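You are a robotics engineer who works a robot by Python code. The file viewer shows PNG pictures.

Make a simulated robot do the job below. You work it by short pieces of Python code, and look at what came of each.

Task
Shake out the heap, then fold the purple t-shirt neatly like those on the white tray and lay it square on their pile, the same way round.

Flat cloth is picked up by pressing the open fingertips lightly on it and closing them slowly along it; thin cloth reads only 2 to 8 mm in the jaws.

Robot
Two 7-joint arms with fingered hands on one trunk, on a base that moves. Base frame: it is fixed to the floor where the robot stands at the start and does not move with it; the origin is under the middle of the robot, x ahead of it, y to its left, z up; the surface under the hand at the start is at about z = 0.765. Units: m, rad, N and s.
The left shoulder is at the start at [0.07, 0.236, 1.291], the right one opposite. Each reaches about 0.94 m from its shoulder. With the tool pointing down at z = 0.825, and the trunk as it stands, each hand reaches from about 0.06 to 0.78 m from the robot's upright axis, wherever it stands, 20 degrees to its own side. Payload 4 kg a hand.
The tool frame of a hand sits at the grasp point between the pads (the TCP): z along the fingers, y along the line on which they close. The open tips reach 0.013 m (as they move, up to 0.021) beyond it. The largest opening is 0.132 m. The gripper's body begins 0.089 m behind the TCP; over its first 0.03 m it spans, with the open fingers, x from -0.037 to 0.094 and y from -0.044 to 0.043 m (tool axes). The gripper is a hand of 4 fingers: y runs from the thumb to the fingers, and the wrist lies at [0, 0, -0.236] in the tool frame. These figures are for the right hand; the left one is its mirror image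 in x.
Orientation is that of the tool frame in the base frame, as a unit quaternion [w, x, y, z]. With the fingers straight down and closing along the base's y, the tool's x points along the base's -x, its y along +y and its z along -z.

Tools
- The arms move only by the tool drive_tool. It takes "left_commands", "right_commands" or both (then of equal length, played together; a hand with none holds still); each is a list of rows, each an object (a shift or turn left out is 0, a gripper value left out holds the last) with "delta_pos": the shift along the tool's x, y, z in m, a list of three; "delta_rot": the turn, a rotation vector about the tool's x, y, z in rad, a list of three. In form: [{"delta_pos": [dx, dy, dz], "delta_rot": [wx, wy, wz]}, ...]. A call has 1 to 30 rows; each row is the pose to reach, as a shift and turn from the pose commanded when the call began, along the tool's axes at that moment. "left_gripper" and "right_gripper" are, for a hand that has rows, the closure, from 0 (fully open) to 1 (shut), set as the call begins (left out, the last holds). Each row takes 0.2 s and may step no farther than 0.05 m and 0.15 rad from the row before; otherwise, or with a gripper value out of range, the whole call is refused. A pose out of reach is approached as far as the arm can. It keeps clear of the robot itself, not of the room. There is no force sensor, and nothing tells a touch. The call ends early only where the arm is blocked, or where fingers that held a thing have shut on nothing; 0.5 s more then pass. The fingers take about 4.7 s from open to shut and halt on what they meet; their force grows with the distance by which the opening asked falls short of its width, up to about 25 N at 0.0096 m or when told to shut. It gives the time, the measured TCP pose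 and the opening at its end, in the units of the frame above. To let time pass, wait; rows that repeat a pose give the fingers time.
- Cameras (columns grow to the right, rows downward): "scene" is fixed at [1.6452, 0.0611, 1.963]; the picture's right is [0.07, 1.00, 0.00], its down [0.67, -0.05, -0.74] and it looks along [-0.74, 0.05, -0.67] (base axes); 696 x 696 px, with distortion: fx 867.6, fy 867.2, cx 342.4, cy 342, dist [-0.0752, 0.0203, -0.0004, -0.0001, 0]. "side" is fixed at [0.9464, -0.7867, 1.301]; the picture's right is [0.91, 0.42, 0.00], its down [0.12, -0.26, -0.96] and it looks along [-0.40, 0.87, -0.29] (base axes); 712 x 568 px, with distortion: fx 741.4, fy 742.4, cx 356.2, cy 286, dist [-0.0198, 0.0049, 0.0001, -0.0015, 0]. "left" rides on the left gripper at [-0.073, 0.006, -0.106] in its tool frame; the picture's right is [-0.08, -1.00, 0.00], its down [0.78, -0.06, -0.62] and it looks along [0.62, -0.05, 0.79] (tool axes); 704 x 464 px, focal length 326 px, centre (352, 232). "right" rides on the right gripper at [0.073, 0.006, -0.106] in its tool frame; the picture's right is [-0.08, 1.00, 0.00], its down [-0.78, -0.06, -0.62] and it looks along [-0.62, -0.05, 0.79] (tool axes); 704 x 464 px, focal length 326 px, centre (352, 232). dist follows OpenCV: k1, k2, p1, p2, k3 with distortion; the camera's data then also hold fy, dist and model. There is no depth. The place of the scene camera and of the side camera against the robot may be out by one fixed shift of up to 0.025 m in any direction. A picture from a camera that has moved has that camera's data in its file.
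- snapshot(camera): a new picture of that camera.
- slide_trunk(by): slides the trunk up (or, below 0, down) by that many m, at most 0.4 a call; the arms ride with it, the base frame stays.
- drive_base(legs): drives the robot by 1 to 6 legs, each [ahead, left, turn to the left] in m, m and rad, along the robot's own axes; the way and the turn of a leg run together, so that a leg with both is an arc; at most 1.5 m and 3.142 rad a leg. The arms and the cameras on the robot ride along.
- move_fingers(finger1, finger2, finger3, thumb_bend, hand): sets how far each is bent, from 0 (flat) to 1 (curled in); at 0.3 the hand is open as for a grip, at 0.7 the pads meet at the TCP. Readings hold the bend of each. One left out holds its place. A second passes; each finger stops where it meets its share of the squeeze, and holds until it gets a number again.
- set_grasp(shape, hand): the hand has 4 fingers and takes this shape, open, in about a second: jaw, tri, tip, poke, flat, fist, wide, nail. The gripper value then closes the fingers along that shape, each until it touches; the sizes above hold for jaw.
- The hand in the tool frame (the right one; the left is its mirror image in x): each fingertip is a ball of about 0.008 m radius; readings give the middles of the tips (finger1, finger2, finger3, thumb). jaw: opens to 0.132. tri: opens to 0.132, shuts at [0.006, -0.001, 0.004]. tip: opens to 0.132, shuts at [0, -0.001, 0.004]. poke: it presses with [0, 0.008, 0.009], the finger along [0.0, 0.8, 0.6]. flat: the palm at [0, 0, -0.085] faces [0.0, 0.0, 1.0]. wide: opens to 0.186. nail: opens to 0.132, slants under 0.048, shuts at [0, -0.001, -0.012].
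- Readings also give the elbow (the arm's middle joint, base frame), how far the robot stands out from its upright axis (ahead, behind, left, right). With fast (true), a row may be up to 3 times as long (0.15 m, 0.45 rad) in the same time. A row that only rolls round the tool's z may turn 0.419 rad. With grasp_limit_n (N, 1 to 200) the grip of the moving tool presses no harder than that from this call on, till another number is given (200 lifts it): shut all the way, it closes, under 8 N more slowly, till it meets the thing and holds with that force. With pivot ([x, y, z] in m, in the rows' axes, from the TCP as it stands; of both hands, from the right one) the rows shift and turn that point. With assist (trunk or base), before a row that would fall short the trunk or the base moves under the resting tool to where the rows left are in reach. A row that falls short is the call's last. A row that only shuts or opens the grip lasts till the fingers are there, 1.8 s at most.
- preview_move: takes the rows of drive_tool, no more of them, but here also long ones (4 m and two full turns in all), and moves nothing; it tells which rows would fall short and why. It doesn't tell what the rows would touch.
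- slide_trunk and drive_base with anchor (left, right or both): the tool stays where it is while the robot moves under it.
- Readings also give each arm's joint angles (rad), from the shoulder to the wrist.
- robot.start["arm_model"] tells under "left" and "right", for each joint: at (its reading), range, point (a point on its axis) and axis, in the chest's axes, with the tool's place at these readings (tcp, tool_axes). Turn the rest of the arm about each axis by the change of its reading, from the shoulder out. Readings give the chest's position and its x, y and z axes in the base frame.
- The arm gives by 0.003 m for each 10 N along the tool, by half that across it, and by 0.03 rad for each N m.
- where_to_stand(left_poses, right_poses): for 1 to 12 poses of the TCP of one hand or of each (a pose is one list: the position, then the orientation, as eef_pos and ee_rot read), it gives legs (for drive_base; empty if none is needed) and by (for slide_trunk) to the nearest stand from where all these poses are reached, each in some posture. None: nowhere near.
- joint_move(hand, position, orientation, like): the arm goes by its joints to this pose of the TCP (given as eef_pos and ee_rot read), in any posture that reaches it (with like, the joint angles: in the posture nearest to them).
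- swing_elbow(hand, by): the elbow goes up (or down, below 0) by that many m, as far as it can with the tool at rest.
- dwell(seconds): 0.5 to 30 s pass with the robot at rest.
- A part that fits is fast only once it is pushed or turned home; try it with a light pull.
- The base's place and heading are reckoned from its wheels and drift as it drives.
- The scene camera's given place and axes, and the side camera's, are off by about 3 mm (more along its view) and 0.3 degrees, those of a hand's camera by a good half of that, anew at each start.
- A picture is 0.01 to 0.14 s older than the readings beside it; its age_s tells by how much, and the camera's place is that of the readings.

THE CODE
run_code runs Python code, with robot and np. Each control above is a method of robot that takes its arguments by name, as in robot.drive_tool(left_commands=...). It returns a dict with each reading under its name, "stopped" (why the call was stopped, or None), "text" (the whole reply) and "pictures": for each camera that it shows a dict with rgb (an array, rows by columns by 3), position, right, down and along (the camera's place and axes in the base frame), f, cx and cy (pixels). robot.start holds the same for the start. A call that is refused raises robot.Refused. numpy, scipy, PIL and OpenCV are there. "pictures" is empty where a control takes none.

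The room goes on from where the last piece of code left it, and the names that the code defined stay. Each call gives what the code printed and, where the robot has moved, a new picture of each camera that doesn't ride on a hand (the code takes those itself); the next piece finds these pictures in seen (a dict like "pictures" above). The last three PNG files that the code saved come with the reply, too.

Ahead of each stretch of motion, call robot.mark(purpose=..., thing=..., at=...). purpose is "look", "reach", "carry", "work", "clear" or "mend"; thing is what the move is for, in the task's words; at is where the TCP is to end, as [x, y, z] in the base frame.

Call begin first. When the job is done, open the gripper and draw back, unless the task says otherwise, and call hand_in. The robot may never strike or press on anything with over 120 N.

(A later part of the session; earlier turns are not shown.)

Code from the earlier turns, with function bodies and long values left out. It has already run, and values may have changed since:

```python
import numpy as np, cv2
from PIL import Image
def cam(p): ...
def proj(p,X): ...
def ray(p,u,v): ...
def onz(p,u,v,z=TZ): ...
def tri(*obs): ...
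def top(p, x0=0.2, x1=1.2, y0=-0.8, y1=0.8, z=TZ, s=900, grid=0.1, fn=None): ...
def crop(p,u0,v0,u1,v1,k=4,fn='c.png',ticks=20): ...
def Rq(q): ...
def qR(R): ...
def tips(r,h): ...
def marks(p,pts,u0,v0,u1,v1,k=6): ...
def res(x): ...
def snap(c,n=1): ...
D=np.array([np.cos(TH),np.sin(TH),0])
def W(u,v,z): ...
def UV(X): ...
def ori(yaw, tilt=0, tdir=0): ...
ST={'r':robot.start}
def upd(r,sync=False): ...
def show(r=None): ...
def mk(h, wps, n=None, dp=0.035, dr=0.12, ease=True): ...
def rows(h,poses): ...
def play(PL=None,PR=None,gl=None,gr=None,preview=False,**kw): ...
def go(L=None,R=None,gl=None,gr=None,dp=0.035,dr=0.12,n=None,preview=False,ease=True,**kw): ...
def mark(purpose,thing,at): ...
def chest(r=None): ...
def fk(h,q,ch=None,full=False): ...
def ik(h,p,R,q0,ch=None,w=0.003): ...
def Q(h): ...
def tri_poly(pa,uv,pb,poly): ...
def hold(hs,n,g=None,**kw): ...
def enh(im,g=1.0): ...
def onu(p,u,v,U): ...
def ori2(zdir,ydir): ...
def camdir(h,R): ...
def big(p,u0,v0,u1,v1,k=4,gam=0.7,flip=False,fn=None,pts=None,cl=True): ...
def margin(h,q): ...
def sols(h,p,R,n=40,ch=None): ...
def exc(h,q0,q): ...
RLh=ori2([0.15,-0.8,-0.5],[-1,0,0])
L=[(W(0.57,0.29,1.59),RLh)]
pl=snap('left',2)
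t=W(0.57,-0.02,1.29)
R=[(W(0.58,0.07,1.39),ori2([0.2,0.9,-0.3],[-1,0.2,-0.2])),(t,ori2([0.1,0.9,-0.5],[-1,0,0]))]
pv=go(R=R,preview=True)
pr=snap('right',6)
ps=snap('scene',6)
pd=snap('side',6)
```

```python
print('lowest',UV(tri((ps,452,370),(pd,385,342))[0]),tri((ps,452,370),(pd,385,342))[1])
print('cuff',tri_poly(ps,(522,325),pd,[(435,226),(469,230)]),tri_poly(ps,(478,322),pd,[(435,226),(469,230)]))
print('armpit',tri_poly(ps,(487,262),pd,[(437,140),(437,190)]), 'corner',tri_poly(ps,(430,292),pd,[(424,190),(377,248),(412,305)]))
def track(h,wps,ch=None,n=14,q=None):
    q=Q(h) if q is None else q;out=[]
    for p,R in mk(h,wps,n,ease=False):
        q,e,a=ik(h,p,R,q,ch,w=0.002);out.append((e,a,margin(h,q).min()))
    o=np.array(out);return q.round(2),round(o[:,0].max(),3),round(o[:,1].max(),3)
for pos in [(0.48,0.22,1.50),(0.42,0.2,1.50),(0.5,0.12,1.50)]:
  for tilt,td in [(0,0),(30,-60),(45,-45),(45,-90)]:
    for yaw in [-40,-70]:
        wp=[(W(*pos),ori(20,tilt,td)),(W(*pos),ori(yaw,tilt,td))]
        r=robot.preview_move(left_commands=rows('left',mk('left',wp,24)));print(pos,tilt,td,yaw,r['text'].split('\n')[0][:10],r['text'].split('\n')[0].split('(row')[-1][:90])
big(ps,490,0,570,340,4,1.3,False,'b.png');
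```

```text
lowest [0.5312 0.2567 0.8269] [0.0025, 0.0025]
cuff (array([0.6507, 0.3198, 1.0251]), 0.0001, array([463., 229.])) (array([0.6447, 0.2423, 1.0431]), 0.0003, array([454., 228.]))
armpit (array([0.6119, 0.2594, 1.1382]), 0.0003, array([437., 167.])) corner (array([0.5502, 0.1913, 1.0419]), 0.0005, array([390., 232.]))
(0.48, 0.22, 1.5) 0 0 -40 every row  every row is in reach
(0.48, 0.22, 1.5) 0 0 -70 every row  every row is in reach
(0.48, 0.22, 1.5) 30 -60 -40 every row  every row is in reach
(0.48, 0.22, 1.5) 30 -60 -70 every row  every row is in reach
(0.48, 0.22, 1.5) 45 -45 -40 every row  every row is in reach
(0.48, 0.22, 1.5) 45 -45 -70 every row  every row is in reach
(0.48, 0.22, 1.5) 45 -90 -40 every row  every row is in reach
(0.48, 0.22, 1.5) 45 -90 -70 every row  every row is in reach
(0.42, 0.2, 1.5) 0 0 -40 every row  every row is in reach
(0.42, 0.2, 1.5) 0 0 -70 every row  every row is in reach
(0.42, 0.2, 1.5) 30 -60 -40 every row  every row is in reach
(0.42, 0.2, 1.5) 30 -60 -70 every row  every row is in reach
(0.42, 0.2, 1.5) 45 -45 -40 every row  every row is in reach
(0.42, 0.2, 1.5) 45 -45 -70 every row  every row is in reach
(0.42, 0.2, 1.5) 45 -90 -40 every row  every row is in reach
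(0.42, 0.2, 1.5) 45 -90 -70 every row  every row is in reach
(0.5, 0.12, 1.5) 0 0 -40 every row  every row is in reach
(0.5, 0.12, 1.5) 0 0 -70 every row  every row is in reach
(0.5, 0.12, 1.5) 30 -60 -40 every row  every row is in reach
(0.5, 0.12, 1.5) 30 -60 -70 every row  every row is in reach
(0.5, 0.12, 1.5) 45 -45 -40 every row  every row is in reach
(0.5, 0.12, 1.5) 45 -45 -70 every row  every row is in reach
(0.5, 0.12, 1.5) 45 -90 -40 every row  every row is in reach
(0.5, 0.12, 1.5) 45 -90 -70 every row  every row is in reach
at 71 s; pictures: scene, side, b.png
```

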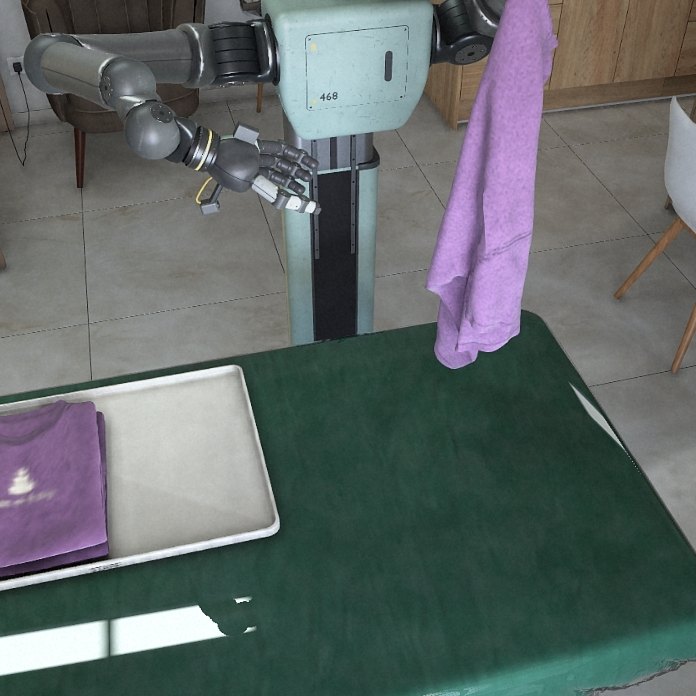

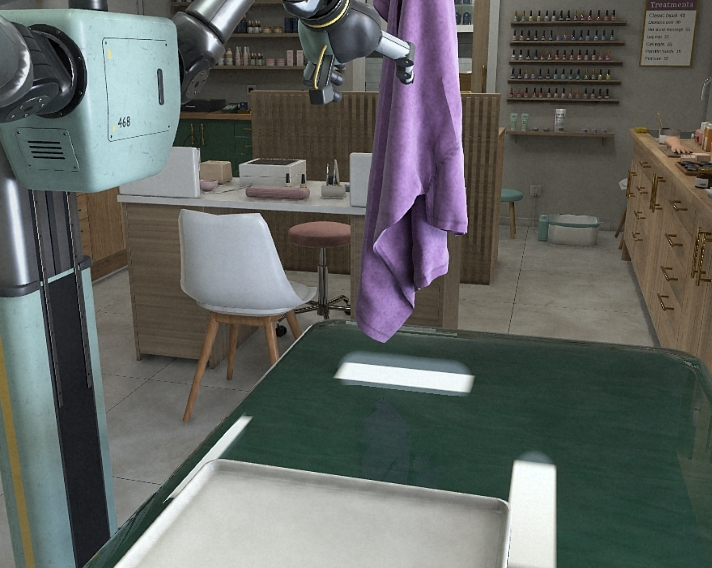

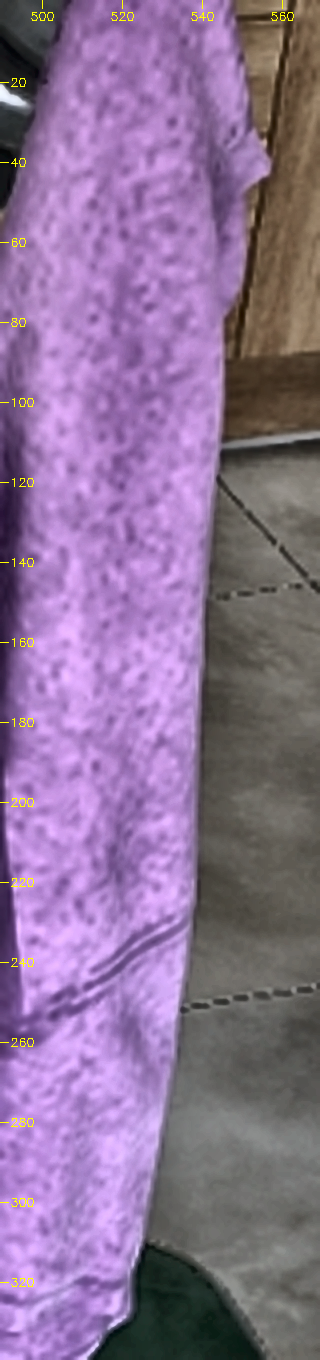

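```python
L=[(W(0.54,0.25,1.58),ori(15,35,-70)),(W(0.52,0.23,1.57),ori(-65,30,-60))]
R=[(W(0.53,-0.03,1.22),ori2([0.0,0.87,-0.5],[-1,0,0]))]
pv=go(L=L,R=R,preview=True)
if 'every row' in pv['text']:
    mark('work','purple t-shirt',L[-1][0]); go(L=L,R=R,n=28);show();print(ST['r']['left_fingertips'])
    upd(robot.dwell(seconds=2.0))
    pr=snap('right',6);ps=snap('scene',6);pd=snap('side',6)
    big(pr,220,0,500,440,3,0.7,True,'a.png');big(ps,380,0,600,420,3,1.2,False,'b.png');big(pd,300,0,500,400,3,0.9,False,'c.png');
```

```text
every row is in reach
left fingertips at the last pose, as now bent (base frame): [[0.474, 0.293, 1.581], [0.487, 0.32, 1.562], [0.452, 0.326, 1.559], [0.473, 0.315, 1.568]]
right fingertips at the last pose, as now bent (base frame): [[0.484, 0.049, 1.197], [0.482, 0.06, 1.217], [0.481, 0.071, 1.237], [0.571, 0.074, 1.218]]
t 78.0 stopped None base [-0.0297, 0.1714, 0.172] trunk [-0.77, 0.17]
left uvz [0.5212 0.2291 1.5693] z [ 0.25 -0.43 -0.87] y [0.9  0.43 0.04] open 0.0 q [2.957, 0.206, -2.574, 1.154, -0.014, 1.487, -2.241] elb [0.16 0.46 1.62]
right uvz [ 0.5299 -0.0291  1.2195] z [-0.01  0.87 -0.49] y [-1.   -0.    0.01] open 0.0721 q [2.087, 1.176, -1.953, 1.749, -0.714, 0.997, -0.456] elb [ 0.21 -0.37  1.36]
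[[-0.0236, -0.0119, -0.0017], [0.0005, 0.0151, 0.0097], [0.0225, -0.0118, -0.0011], [0.0004, 0.0026, -0.0001]]
at 80 s; pictures: scene, side, a.png, b.png, c.png
```

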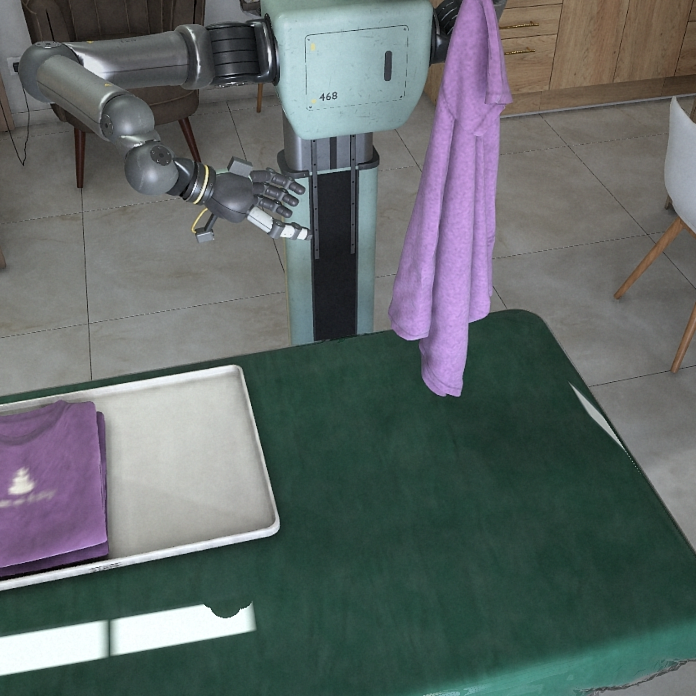

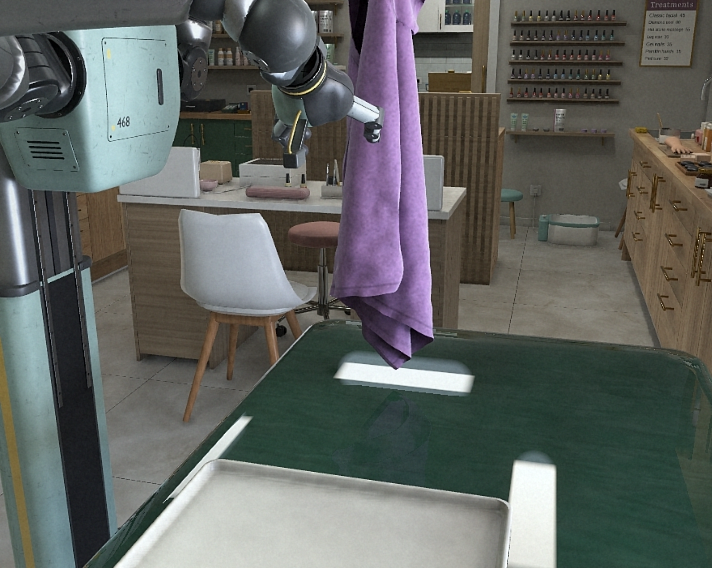

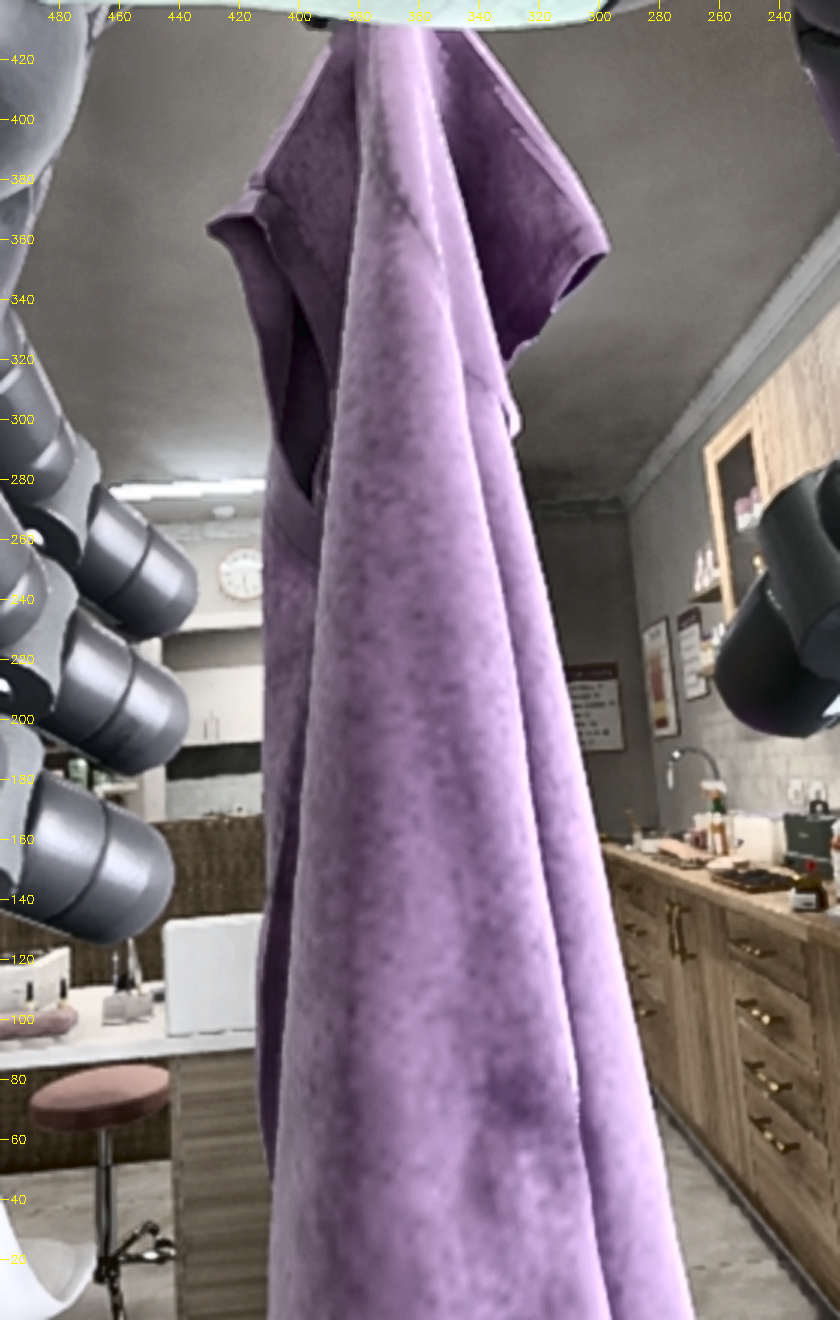

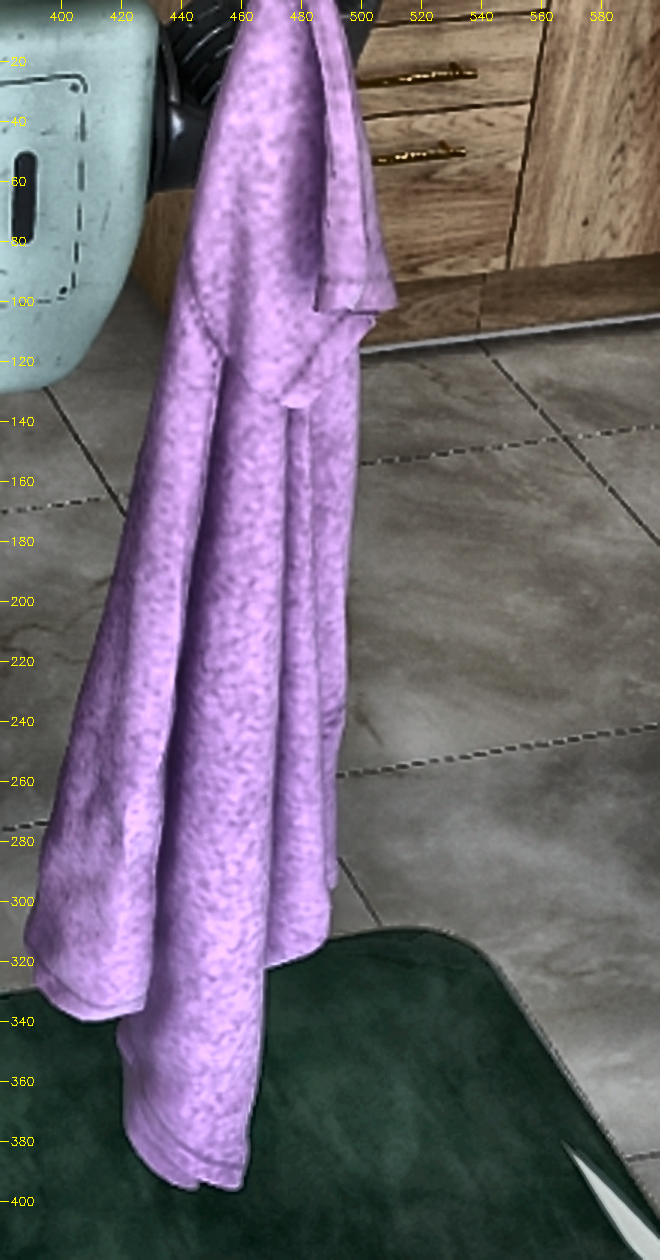

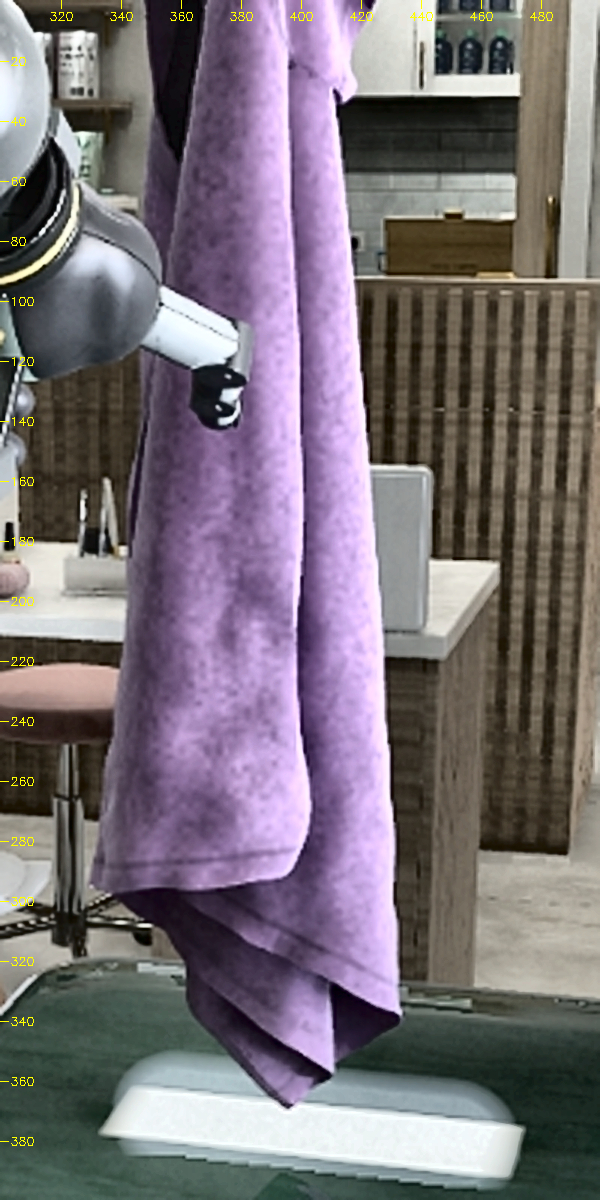

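```python
L=[(W(0.54,0.22,1.57),ori(-10,32,-62))]
R=[(W(0.46,0.0,1.20),ori2([0.3,0.83,-0.45],[-1,0.3,0]))]
pv=go(L=L,R=R,preview=True)
if 'every row' in pv['text']:
    mark('work','purple t-shirt',L[-1][0]); go(L=L,R=R,n=14);show();print(ST['r']['left_fingertips'])
    upd(robot.dwell(seconds=2.0))
    pr=snap('right',6);ps=snap('scene',6);pd=snap('side',6)
    big(pr,220,0,500,440,3,0.7,True,'a.png');big(ps,380,0,600,420,3,1.2,False,'b.png');big(pd,300,0,500,400,3,0.9,False,'c.png');
```

```text
every row is in reach
left fingertips at the last pose, as now bent (base frame): [[0.515, 0.301, 1.583], [0.499, 0.319, 1.555], [0.472, 0.298, 1.568], [0.495, 0.313, 1.568]]
right fingertips at the last pose, as now bent (base frame): [[0.408, 0.082, 1.176], [0.41, 0.092, 1.197], [0.411, 0.102, 1.217], [0.498, 0.076, 1.199]]
t 83.1 stopped None base [-0.0297, 0.1714, 0.172] trunk [-0.77, 0.17]
left uvz [0.5411 0.2186 1.5694] z [ 0.25 -0.46 -0.85] y [ 0.23  0.88 -0.41] open 0.0 q [2.871, 0.168, -2.44, 1.033, -0.56, 1.484, -1.731] elb [0.18 0.44 1.62]
right uvz [4.5950e-01 6.0000e-04 1.2001e+00] z [ 0.3   0.84 -0.46] y [-0.94  0.33 -0.01] open 0.0721 q [2.049, 1.536, -1.857, 2.295, -0.595, 0.49, -0.115] elb [ 0.11 -0.41  1.3 ]
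[[-0.0236, -0.0119, -0.0017], [0.0005, 0.0151, 0.0097], [0.0225, -0.0118, -0.0011], [0.0004, 0.0026, -0.0001]]
at 85 s; pictures: scene, side, a.png, b.png, c.png
```

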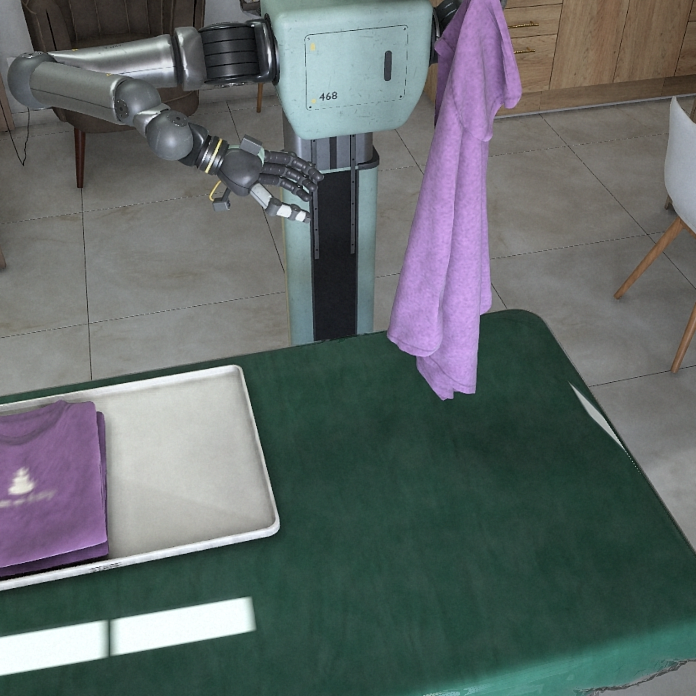

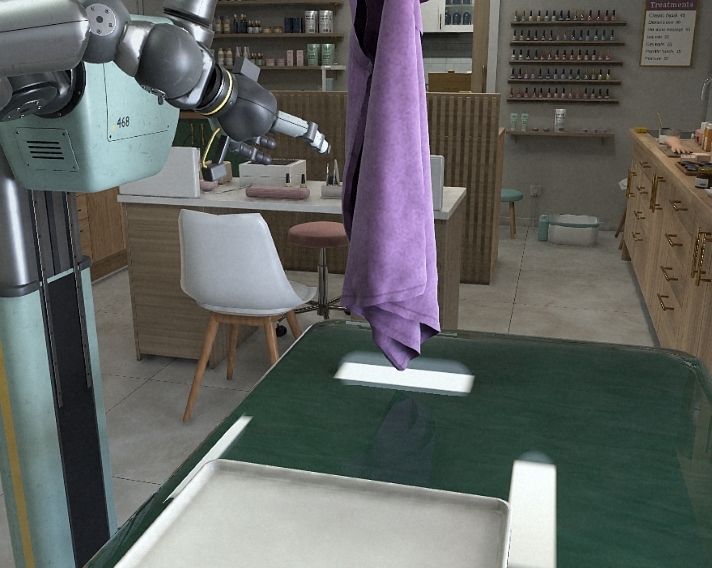

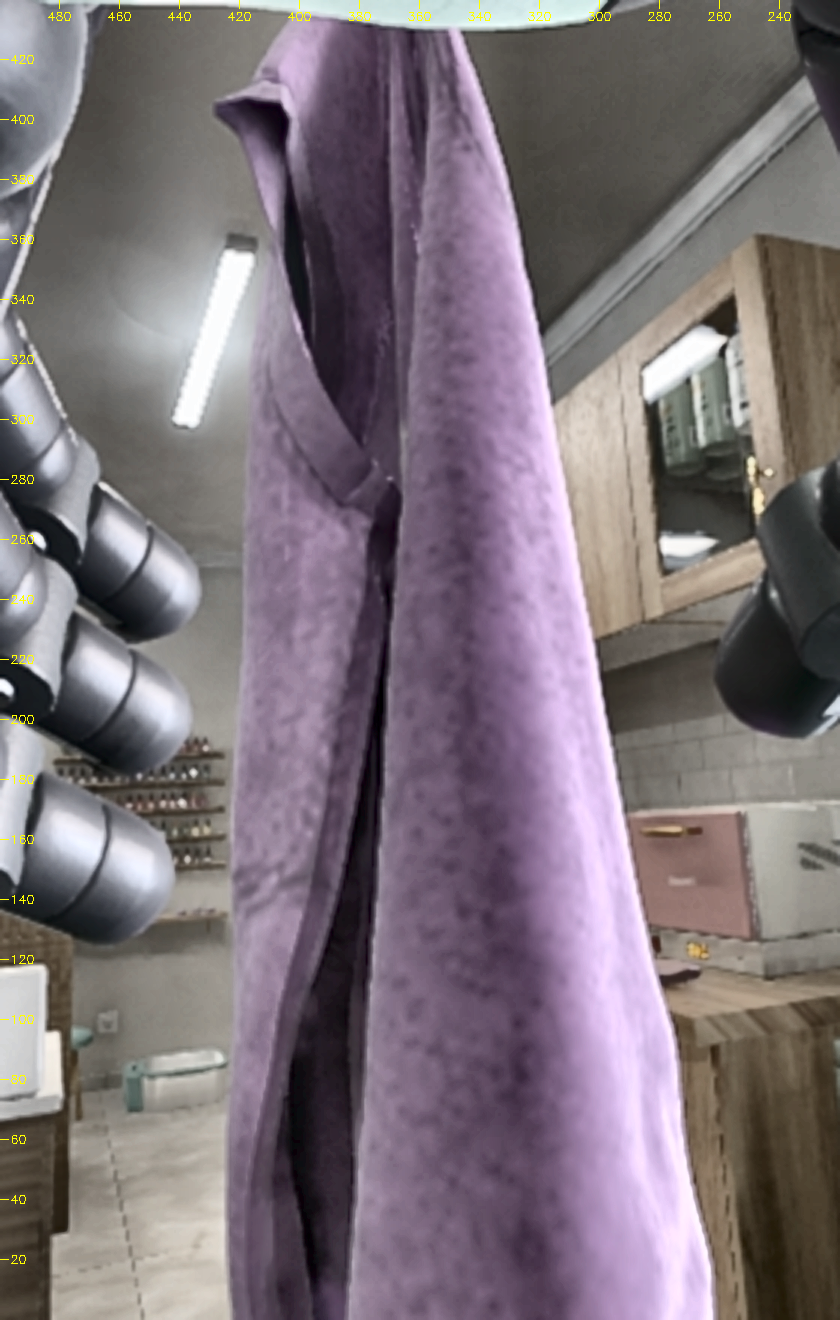

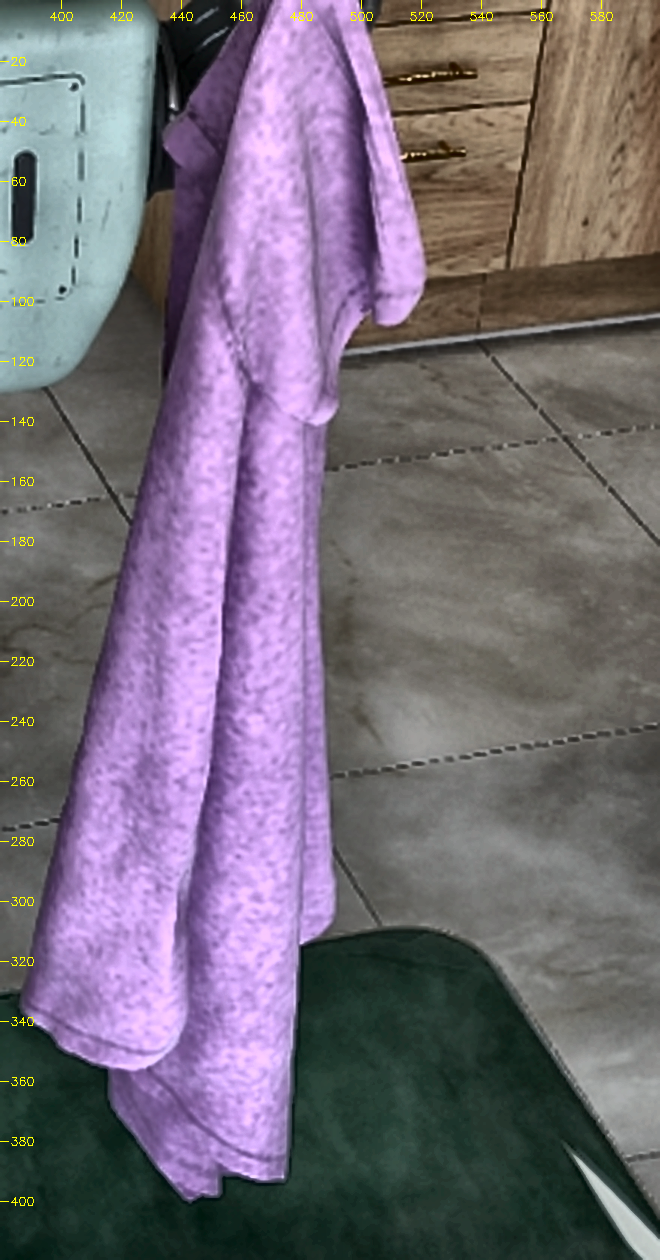

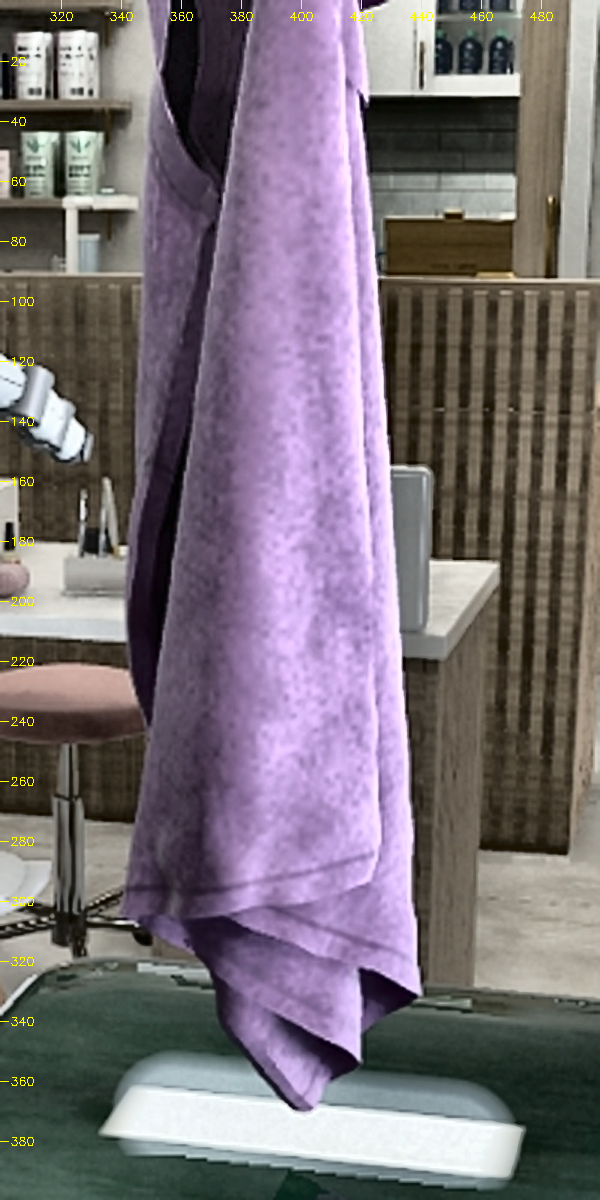

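```python
pr=snap('right',8);pd=snap('side',8);ps=snap('scene',6)
big(pr,350,60,450,220,7,0.7,True,'a.png');big(pd,325,100,395,230,8,0.7,False,'c.png')
print('collar pt',tri_poly(pr,(371,280),pd,[(366,50),(373,66),(372,80)]))
pe=[(371,75),(364,115),(355,157),(348,190),(346,215)]
for uv in [(378,240),(385,195),(396,148),(405,100),(412,50)]: print(uv,tri_poly(pr,uv,pd,pe))
for uv in [(372,195),(376,148),(379,100)]: print('lobe',uv,tri_poly(pr,uv,pd,[(373,68),(365,130),(357,190),(348,260)]))
for uv in [(421,148)]: print('back',uv,tri_poly(pr,uv,pd,[(347,100),(345,160),(342,200)]))
```

```text
collar pt (array([0.5181, 0.194 , 1.3002]), 0.0, array([372.,  63.]))
(378, 240) (array([0.5105, 0.1992, 1.2567]), 0.0009, array([368.,  93.]))
(385, 195) (array([0.5016, 0.2022, 1.2112]), 0.0001, array([362., 123.]))
(396, 148) (array([0.4899, 0.2058, 1.1644]), 0.001, array([356., 153.]))
(405, 100) (array([0.4803, 0.2087, 1.1222]), 0.001, array([351., 178.]))
(412, 50) (array([0.4732, 0.2114, 1.0773]), 0.0002, array([347., 206.]))
lobe (372, 195) (array([0.5107, 0.1876, 1.2097]), 0.0003, array([366., 124.]))
lobe (376, 148) (array([0.5049, 0.1886, 1.1664]), 0.0015, array([362., 152.]))
lobe (379, 100) (array([0.4995, 0.1856, 1.1242]), 0.0015, array([358., 179.]))
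back (421, 148) (array([0.468 , 0.223 , 1.1668]), 0.0004, array([345., 149.]))
at 85 s; pictures: a.png, c.png
```

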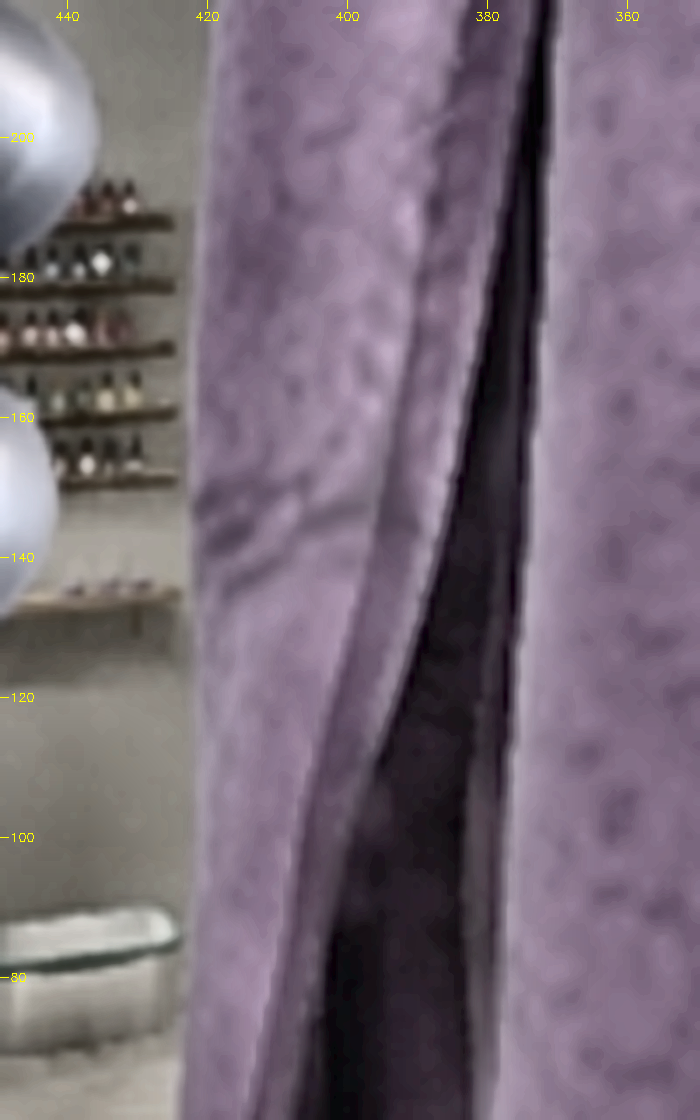

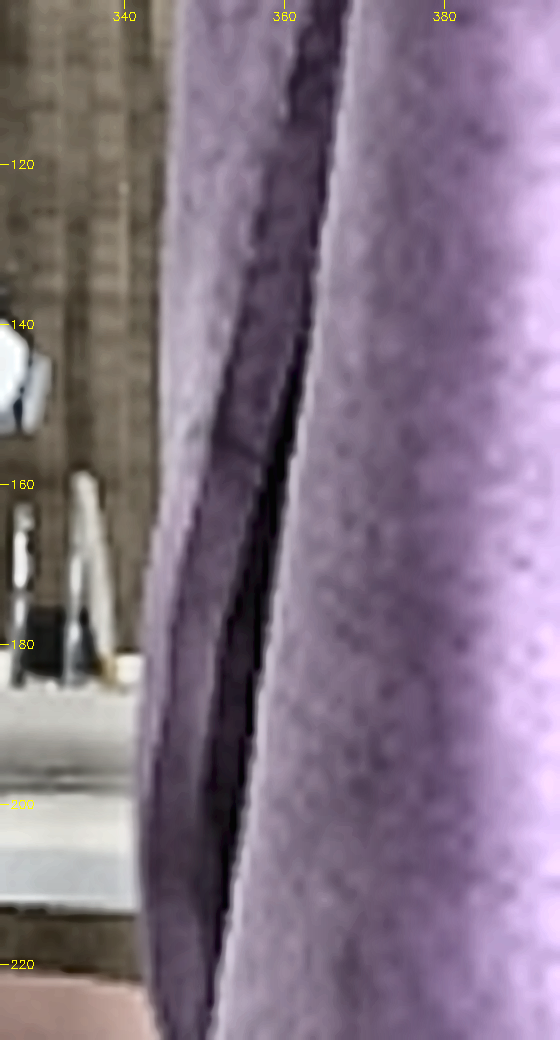

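```python
RR=ori2([0.13,1,0.0],[-1,0.13,0.2]);zr=RR.apply([0,0,1])
G1=W(0.467,0.228,1.115);G2=W(0.478,0.232,1.165)
pv=go(R=[(G1-0.075*zr,RR),(G1,RR),(G2,RR)],preview=True)
if 'every row' in pv['text']:
    mark('reach','purple t-shirt',G2); go(R=[(G1-0.075*zr,RR)],gr=0.69,dp=0.022,dr=0.08);show();print([UV(t) for t in tips(ST['r'],'right')])
    pr=snap('right',6);pd=snap('side',6)
    th=tips(ST['r'],'right')
    big(pr,200,0,520,330,3,0.7,True,'a.png',pts=[th[3]+zr*s for s in (0.02,0.035,0.05,0.075)]+[th[1]+zr*0.06]);big(pd,270,100,420,260,6,0.8,False,'c.png',pts=list(th));
```

```text
every row is in reach
right fingertips at the last pose, as now bent (base frame): [[0.381, 0.315, 1.152], [0.386, 0.315, 1.174], [0.39, 0.315, 1.197], [0.474, 0.318, 1.156]]
t 87.8 stopped None base [-0.0297, 0.1714, 0.172] trunk [-0.77, 0.17]
left uvz [0.5411 0.2188 1.5695] z [ 0.25 -0.47 -0.85] y [ 0.23  0.88 -0.41] open 0.0 q [2.875, 0.168, -2.44, 1.035, -0.56, 1.484, -1.731] elb [0.18 0.44 1.62]
right uvz [0.4563 0.1545 1.1156] z [0.12 0.99 0.  ] y [-0.97  0.12  0.19] open 0.0411 q [1.52, 1.073, -2.107, 2.129, 0.342, 0.442, -0.159] elb [ 0.26 -0.36  1.27]
[array([0.4243, 0.163 , 1.0985]), array([0.4302, 0.163 , 1.1205]), array([0.4329, 0.1623, 1.1444]), array([0.4858, 0.1536, 1.1094])]
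at 88 s; pictures: scene, side, a.png, c.png
```

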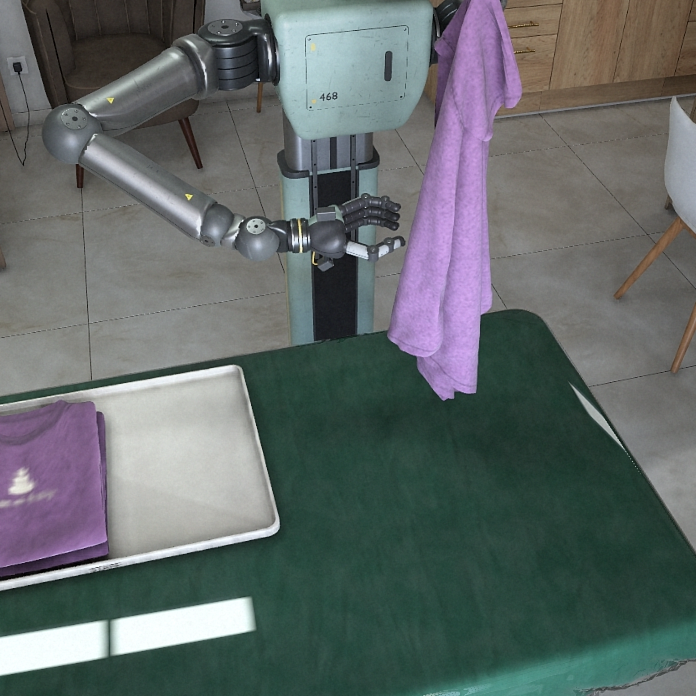

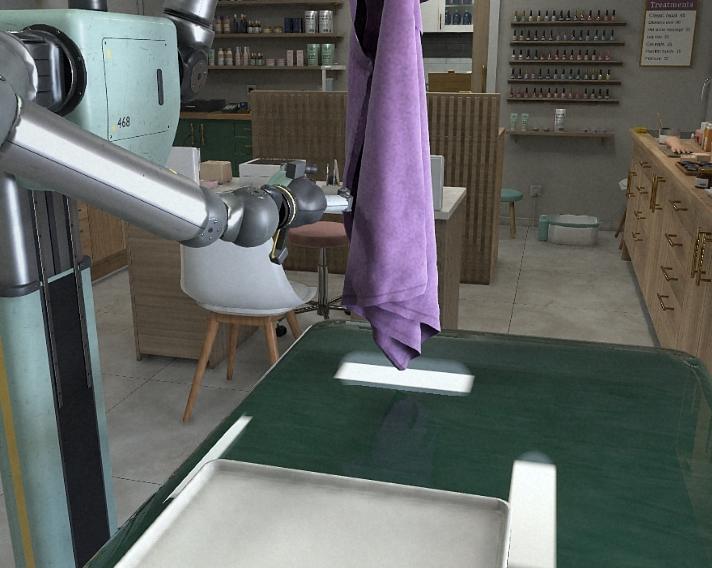

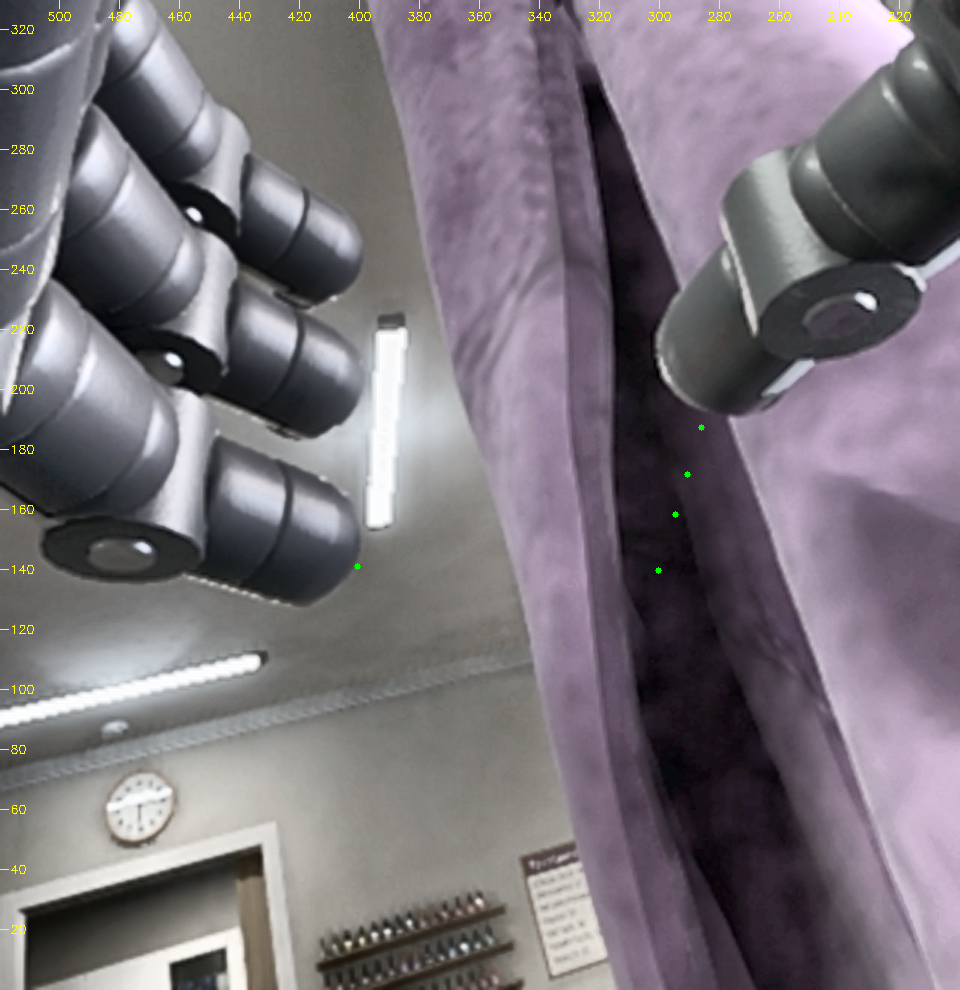

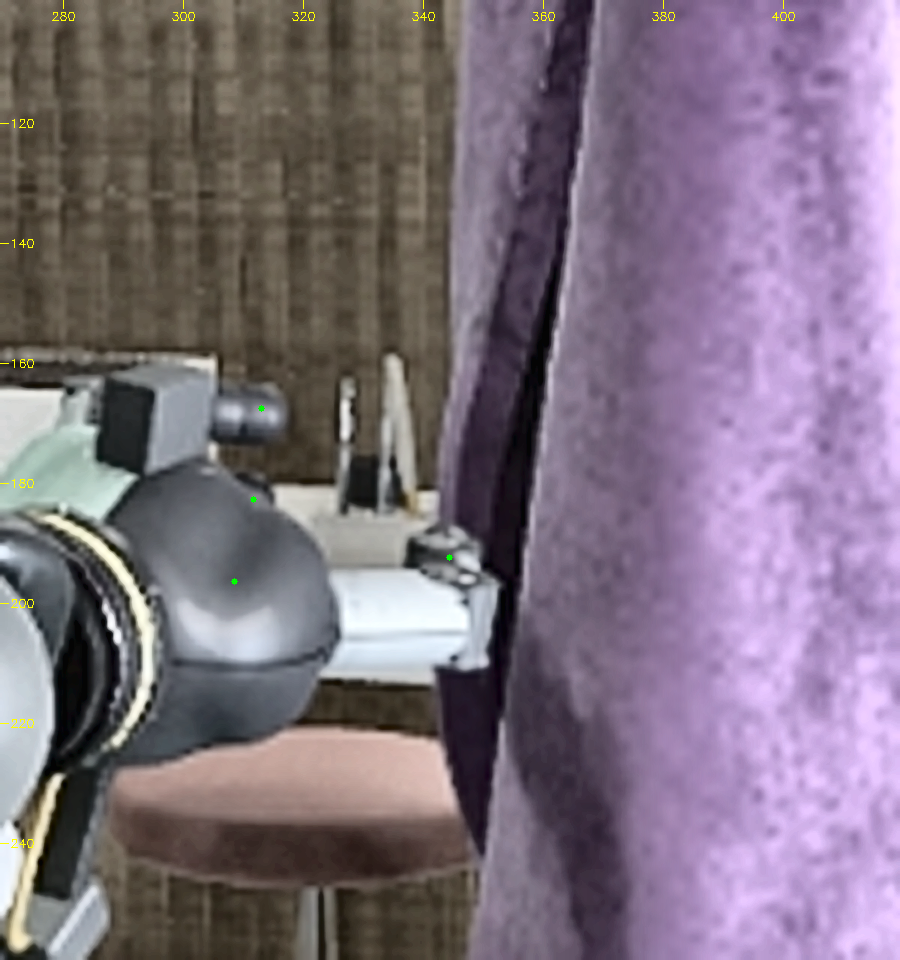

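```python
X,e=tri((pr,324,241),(pd,355,156));print(UV(X),e)
mark('reach','purple t-shirt',G2)
go(R=[(G1+0.002*D,RR),(G2+0.002*D,RR)],dp=0.014);show()
pr=snap('right',4);pd=snap('side',4)
big(pr,200,0,520,330,3,0.6,True,'a.png');big(pd,270,80,420,240,6,0.8,False,'c.png');
```

```text
[0.4915 0.1941 1.1606] [0.0003, 0.0003]
t 90.7 stopped None base [-0.0297, 0.1714, 0.172] trunk [-0.77, 0.17]
left uvz [0.5414 0.2196 1.5694] z [ 0.25 -0.47 -0.85] y [ 0.23  0.88 -0.41] open 0.0 q [2.873, 0.166, -2.442, 1.03, -0.559, 1.487, -1.731] elb [0.18 0.44 1.62]
right uvz [0.4793 0.2332 1.1656] z [0.12 0.99 0.  ] y [-0.97  0.12  0.2 ] open 0.0411 q [1.562, 0.881, -1.983, 2.11, 0.305, 0.25, -0.03] elb [ 0.31 -0.31  1.28]
at 91 s; pictures: scene, side, a.png, c.png
```

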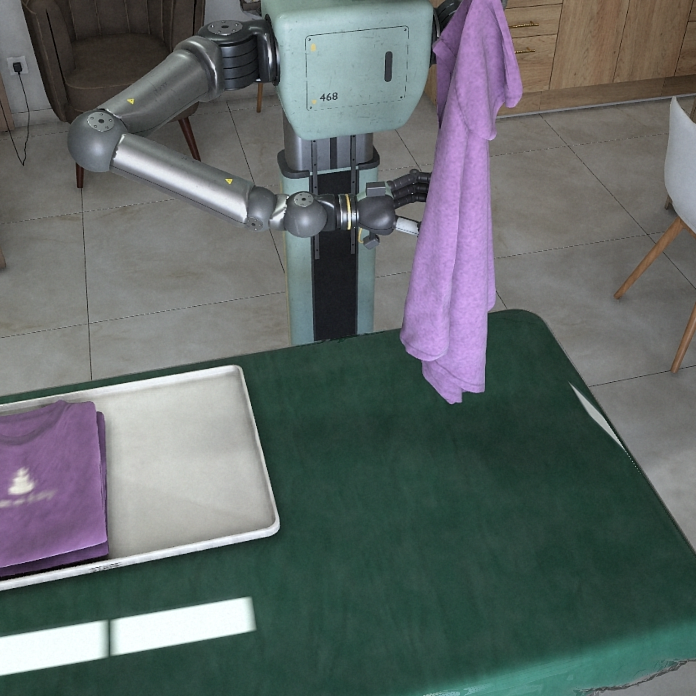

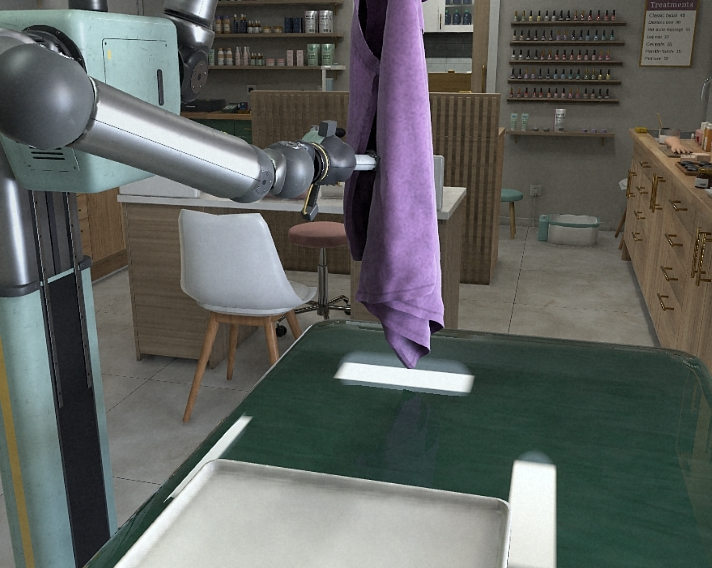

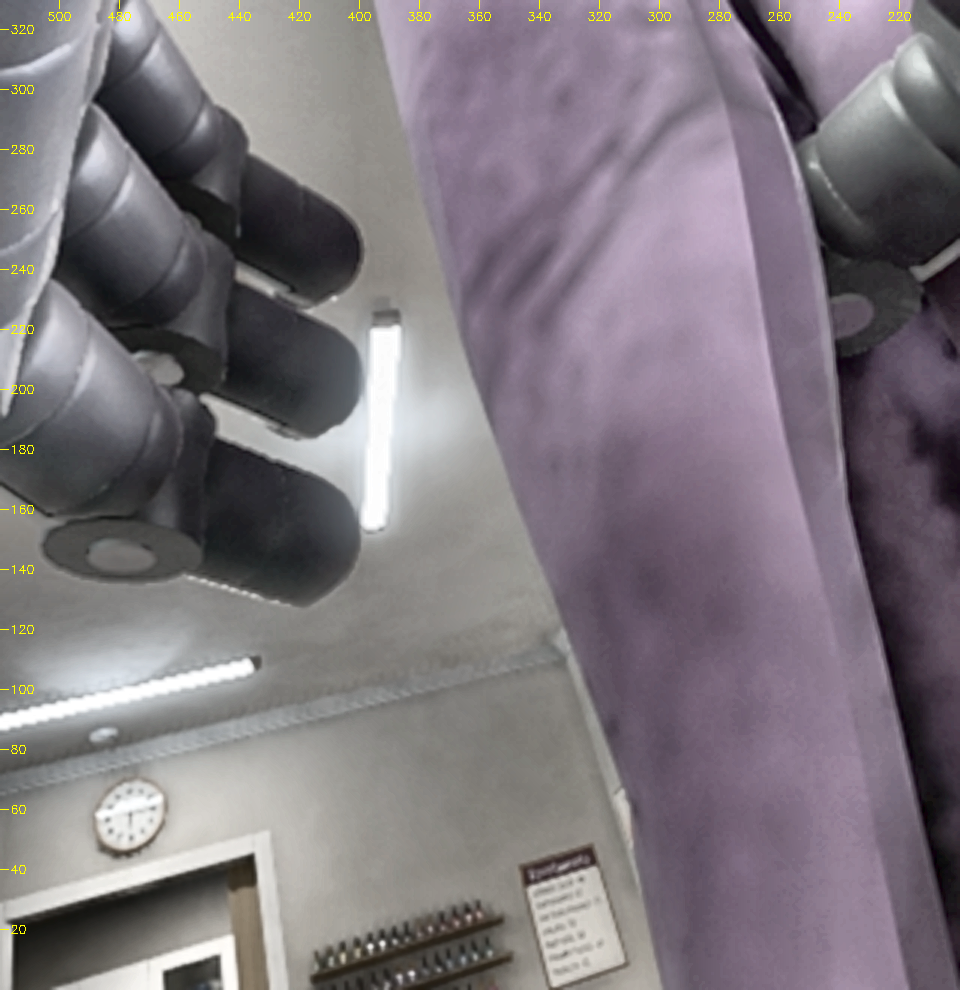

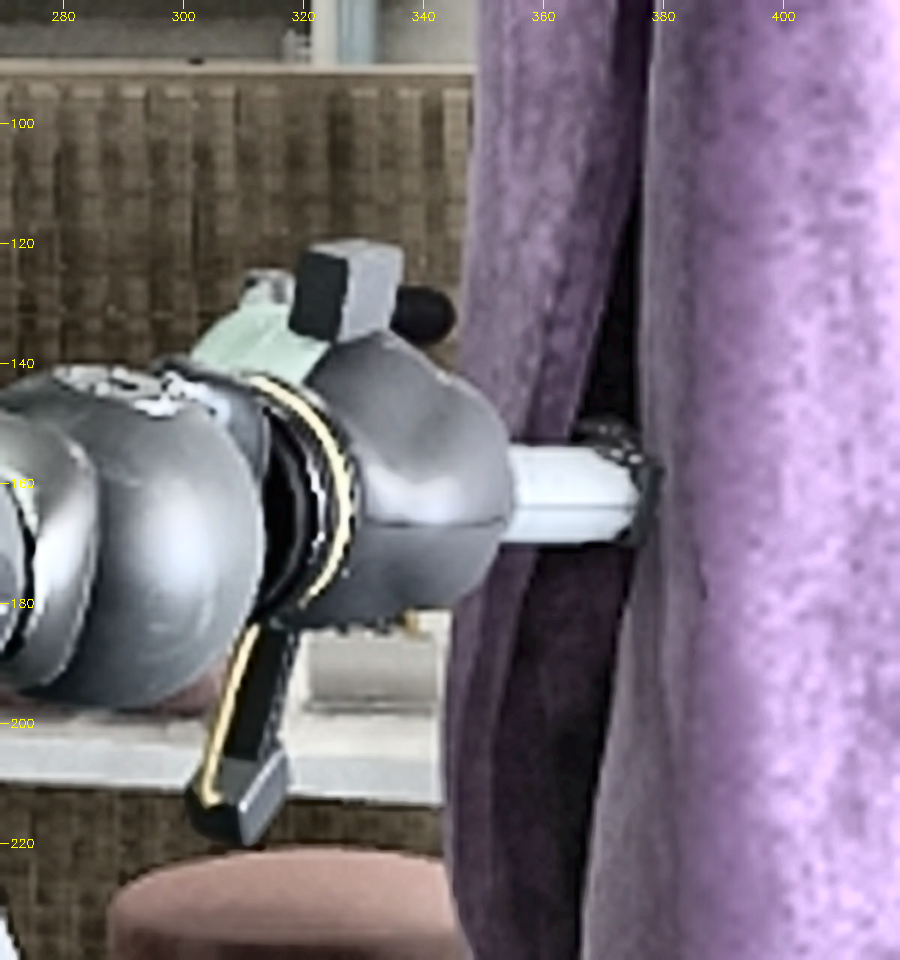

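```python
r=hold(['right'],2,1.0);show();print(r['right_fingertips'],r['left_fingertips'])
pr=snap('right',4);big(pr,200,0,520,330,3,0.6,True,'a.png')
for zz in (1.46,):
  for tilt in (20,40):
    L=[(W(0.53,0.30,1.55),ori(30,30,-50)),(W(0.52,0.365,zz),ori(90,tilt,-15))]
    R=[(W(0.50,0.06,1.27),ori2([0.15,0.8,-0.55],[-1,0.15,0])),(W(0.52,-0.025,zz),ori(90,tilt,15))]
    pv=go(L=L,R=R,preview=True)
```

```text
t 95.3 stopped None base [-0.0297, 0.1714, 0.172] trunk [-0.77, 0.17]
left uvz [0.5413 0.2194 1.5692] z [ 0.25 -0.47 -0.85] y [ 0.23  0.88 -0.41] open 0.0 q [2.873, 0.166, -2.442, 1.031, -0.559, 1.485, -1.731] elb [0.18 0.44 1.62]
right uvz [0.4791 0.2333 1.1656] z [0.12 0.99 0.  ] y [-0.97  0.12  0.2 ] open 0.0 q [1.562, 0.88, -1.983, 2.11, 0.307, 0.25, -0.03] elb [ 0.31 -0.31  1.28]
[[0.023, -0.0121, -0.0014], [-0.0002, 0.0106, 0.0076], [-0.0232, -0.0074, 0.0009], [0.0005, -0.0036, 0.0024]] [[-0.0236, -0.0119, -0.0017], [0.0005, 0.0151, 0.0097], [0.0225, -0.0118, -0.0011], [0.0004, 0.0026, -0.0001]]
every row is in reach
left fingertips at the last pose, as now bent (base frame): [[0.456, 0.474, 1.463], [0.439, 0.447, 1.446], [0.464, 0.429, 1.467], [0.447, 0.449, 1.459]]
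right fingertips at the last pose, as now bent (base frame): [[0.532, 0.045, 1.462], [0.51, 0.066, 1.449], [0.52, 0.09, 1.463], [0.521, 0.067, 1.459]]
every row is in reach
left fingertips at the last pose, as now bent (base frame): [[0.455, 0.474, 1.464], [0.444, 0.446, 1.443], [0.46, 0.429, 1.472], [0.447, 0.449, 1.458]]
right fingertips at the last pose, as now bent (base frame): [[0.531, 0.044, 1.464], [0.513, 0.067, 1.447], [0.518, 0.089, 1.468], [0.521, 0.067, 1.46]]
at 96 s; pictures: scene, side, a.png
```

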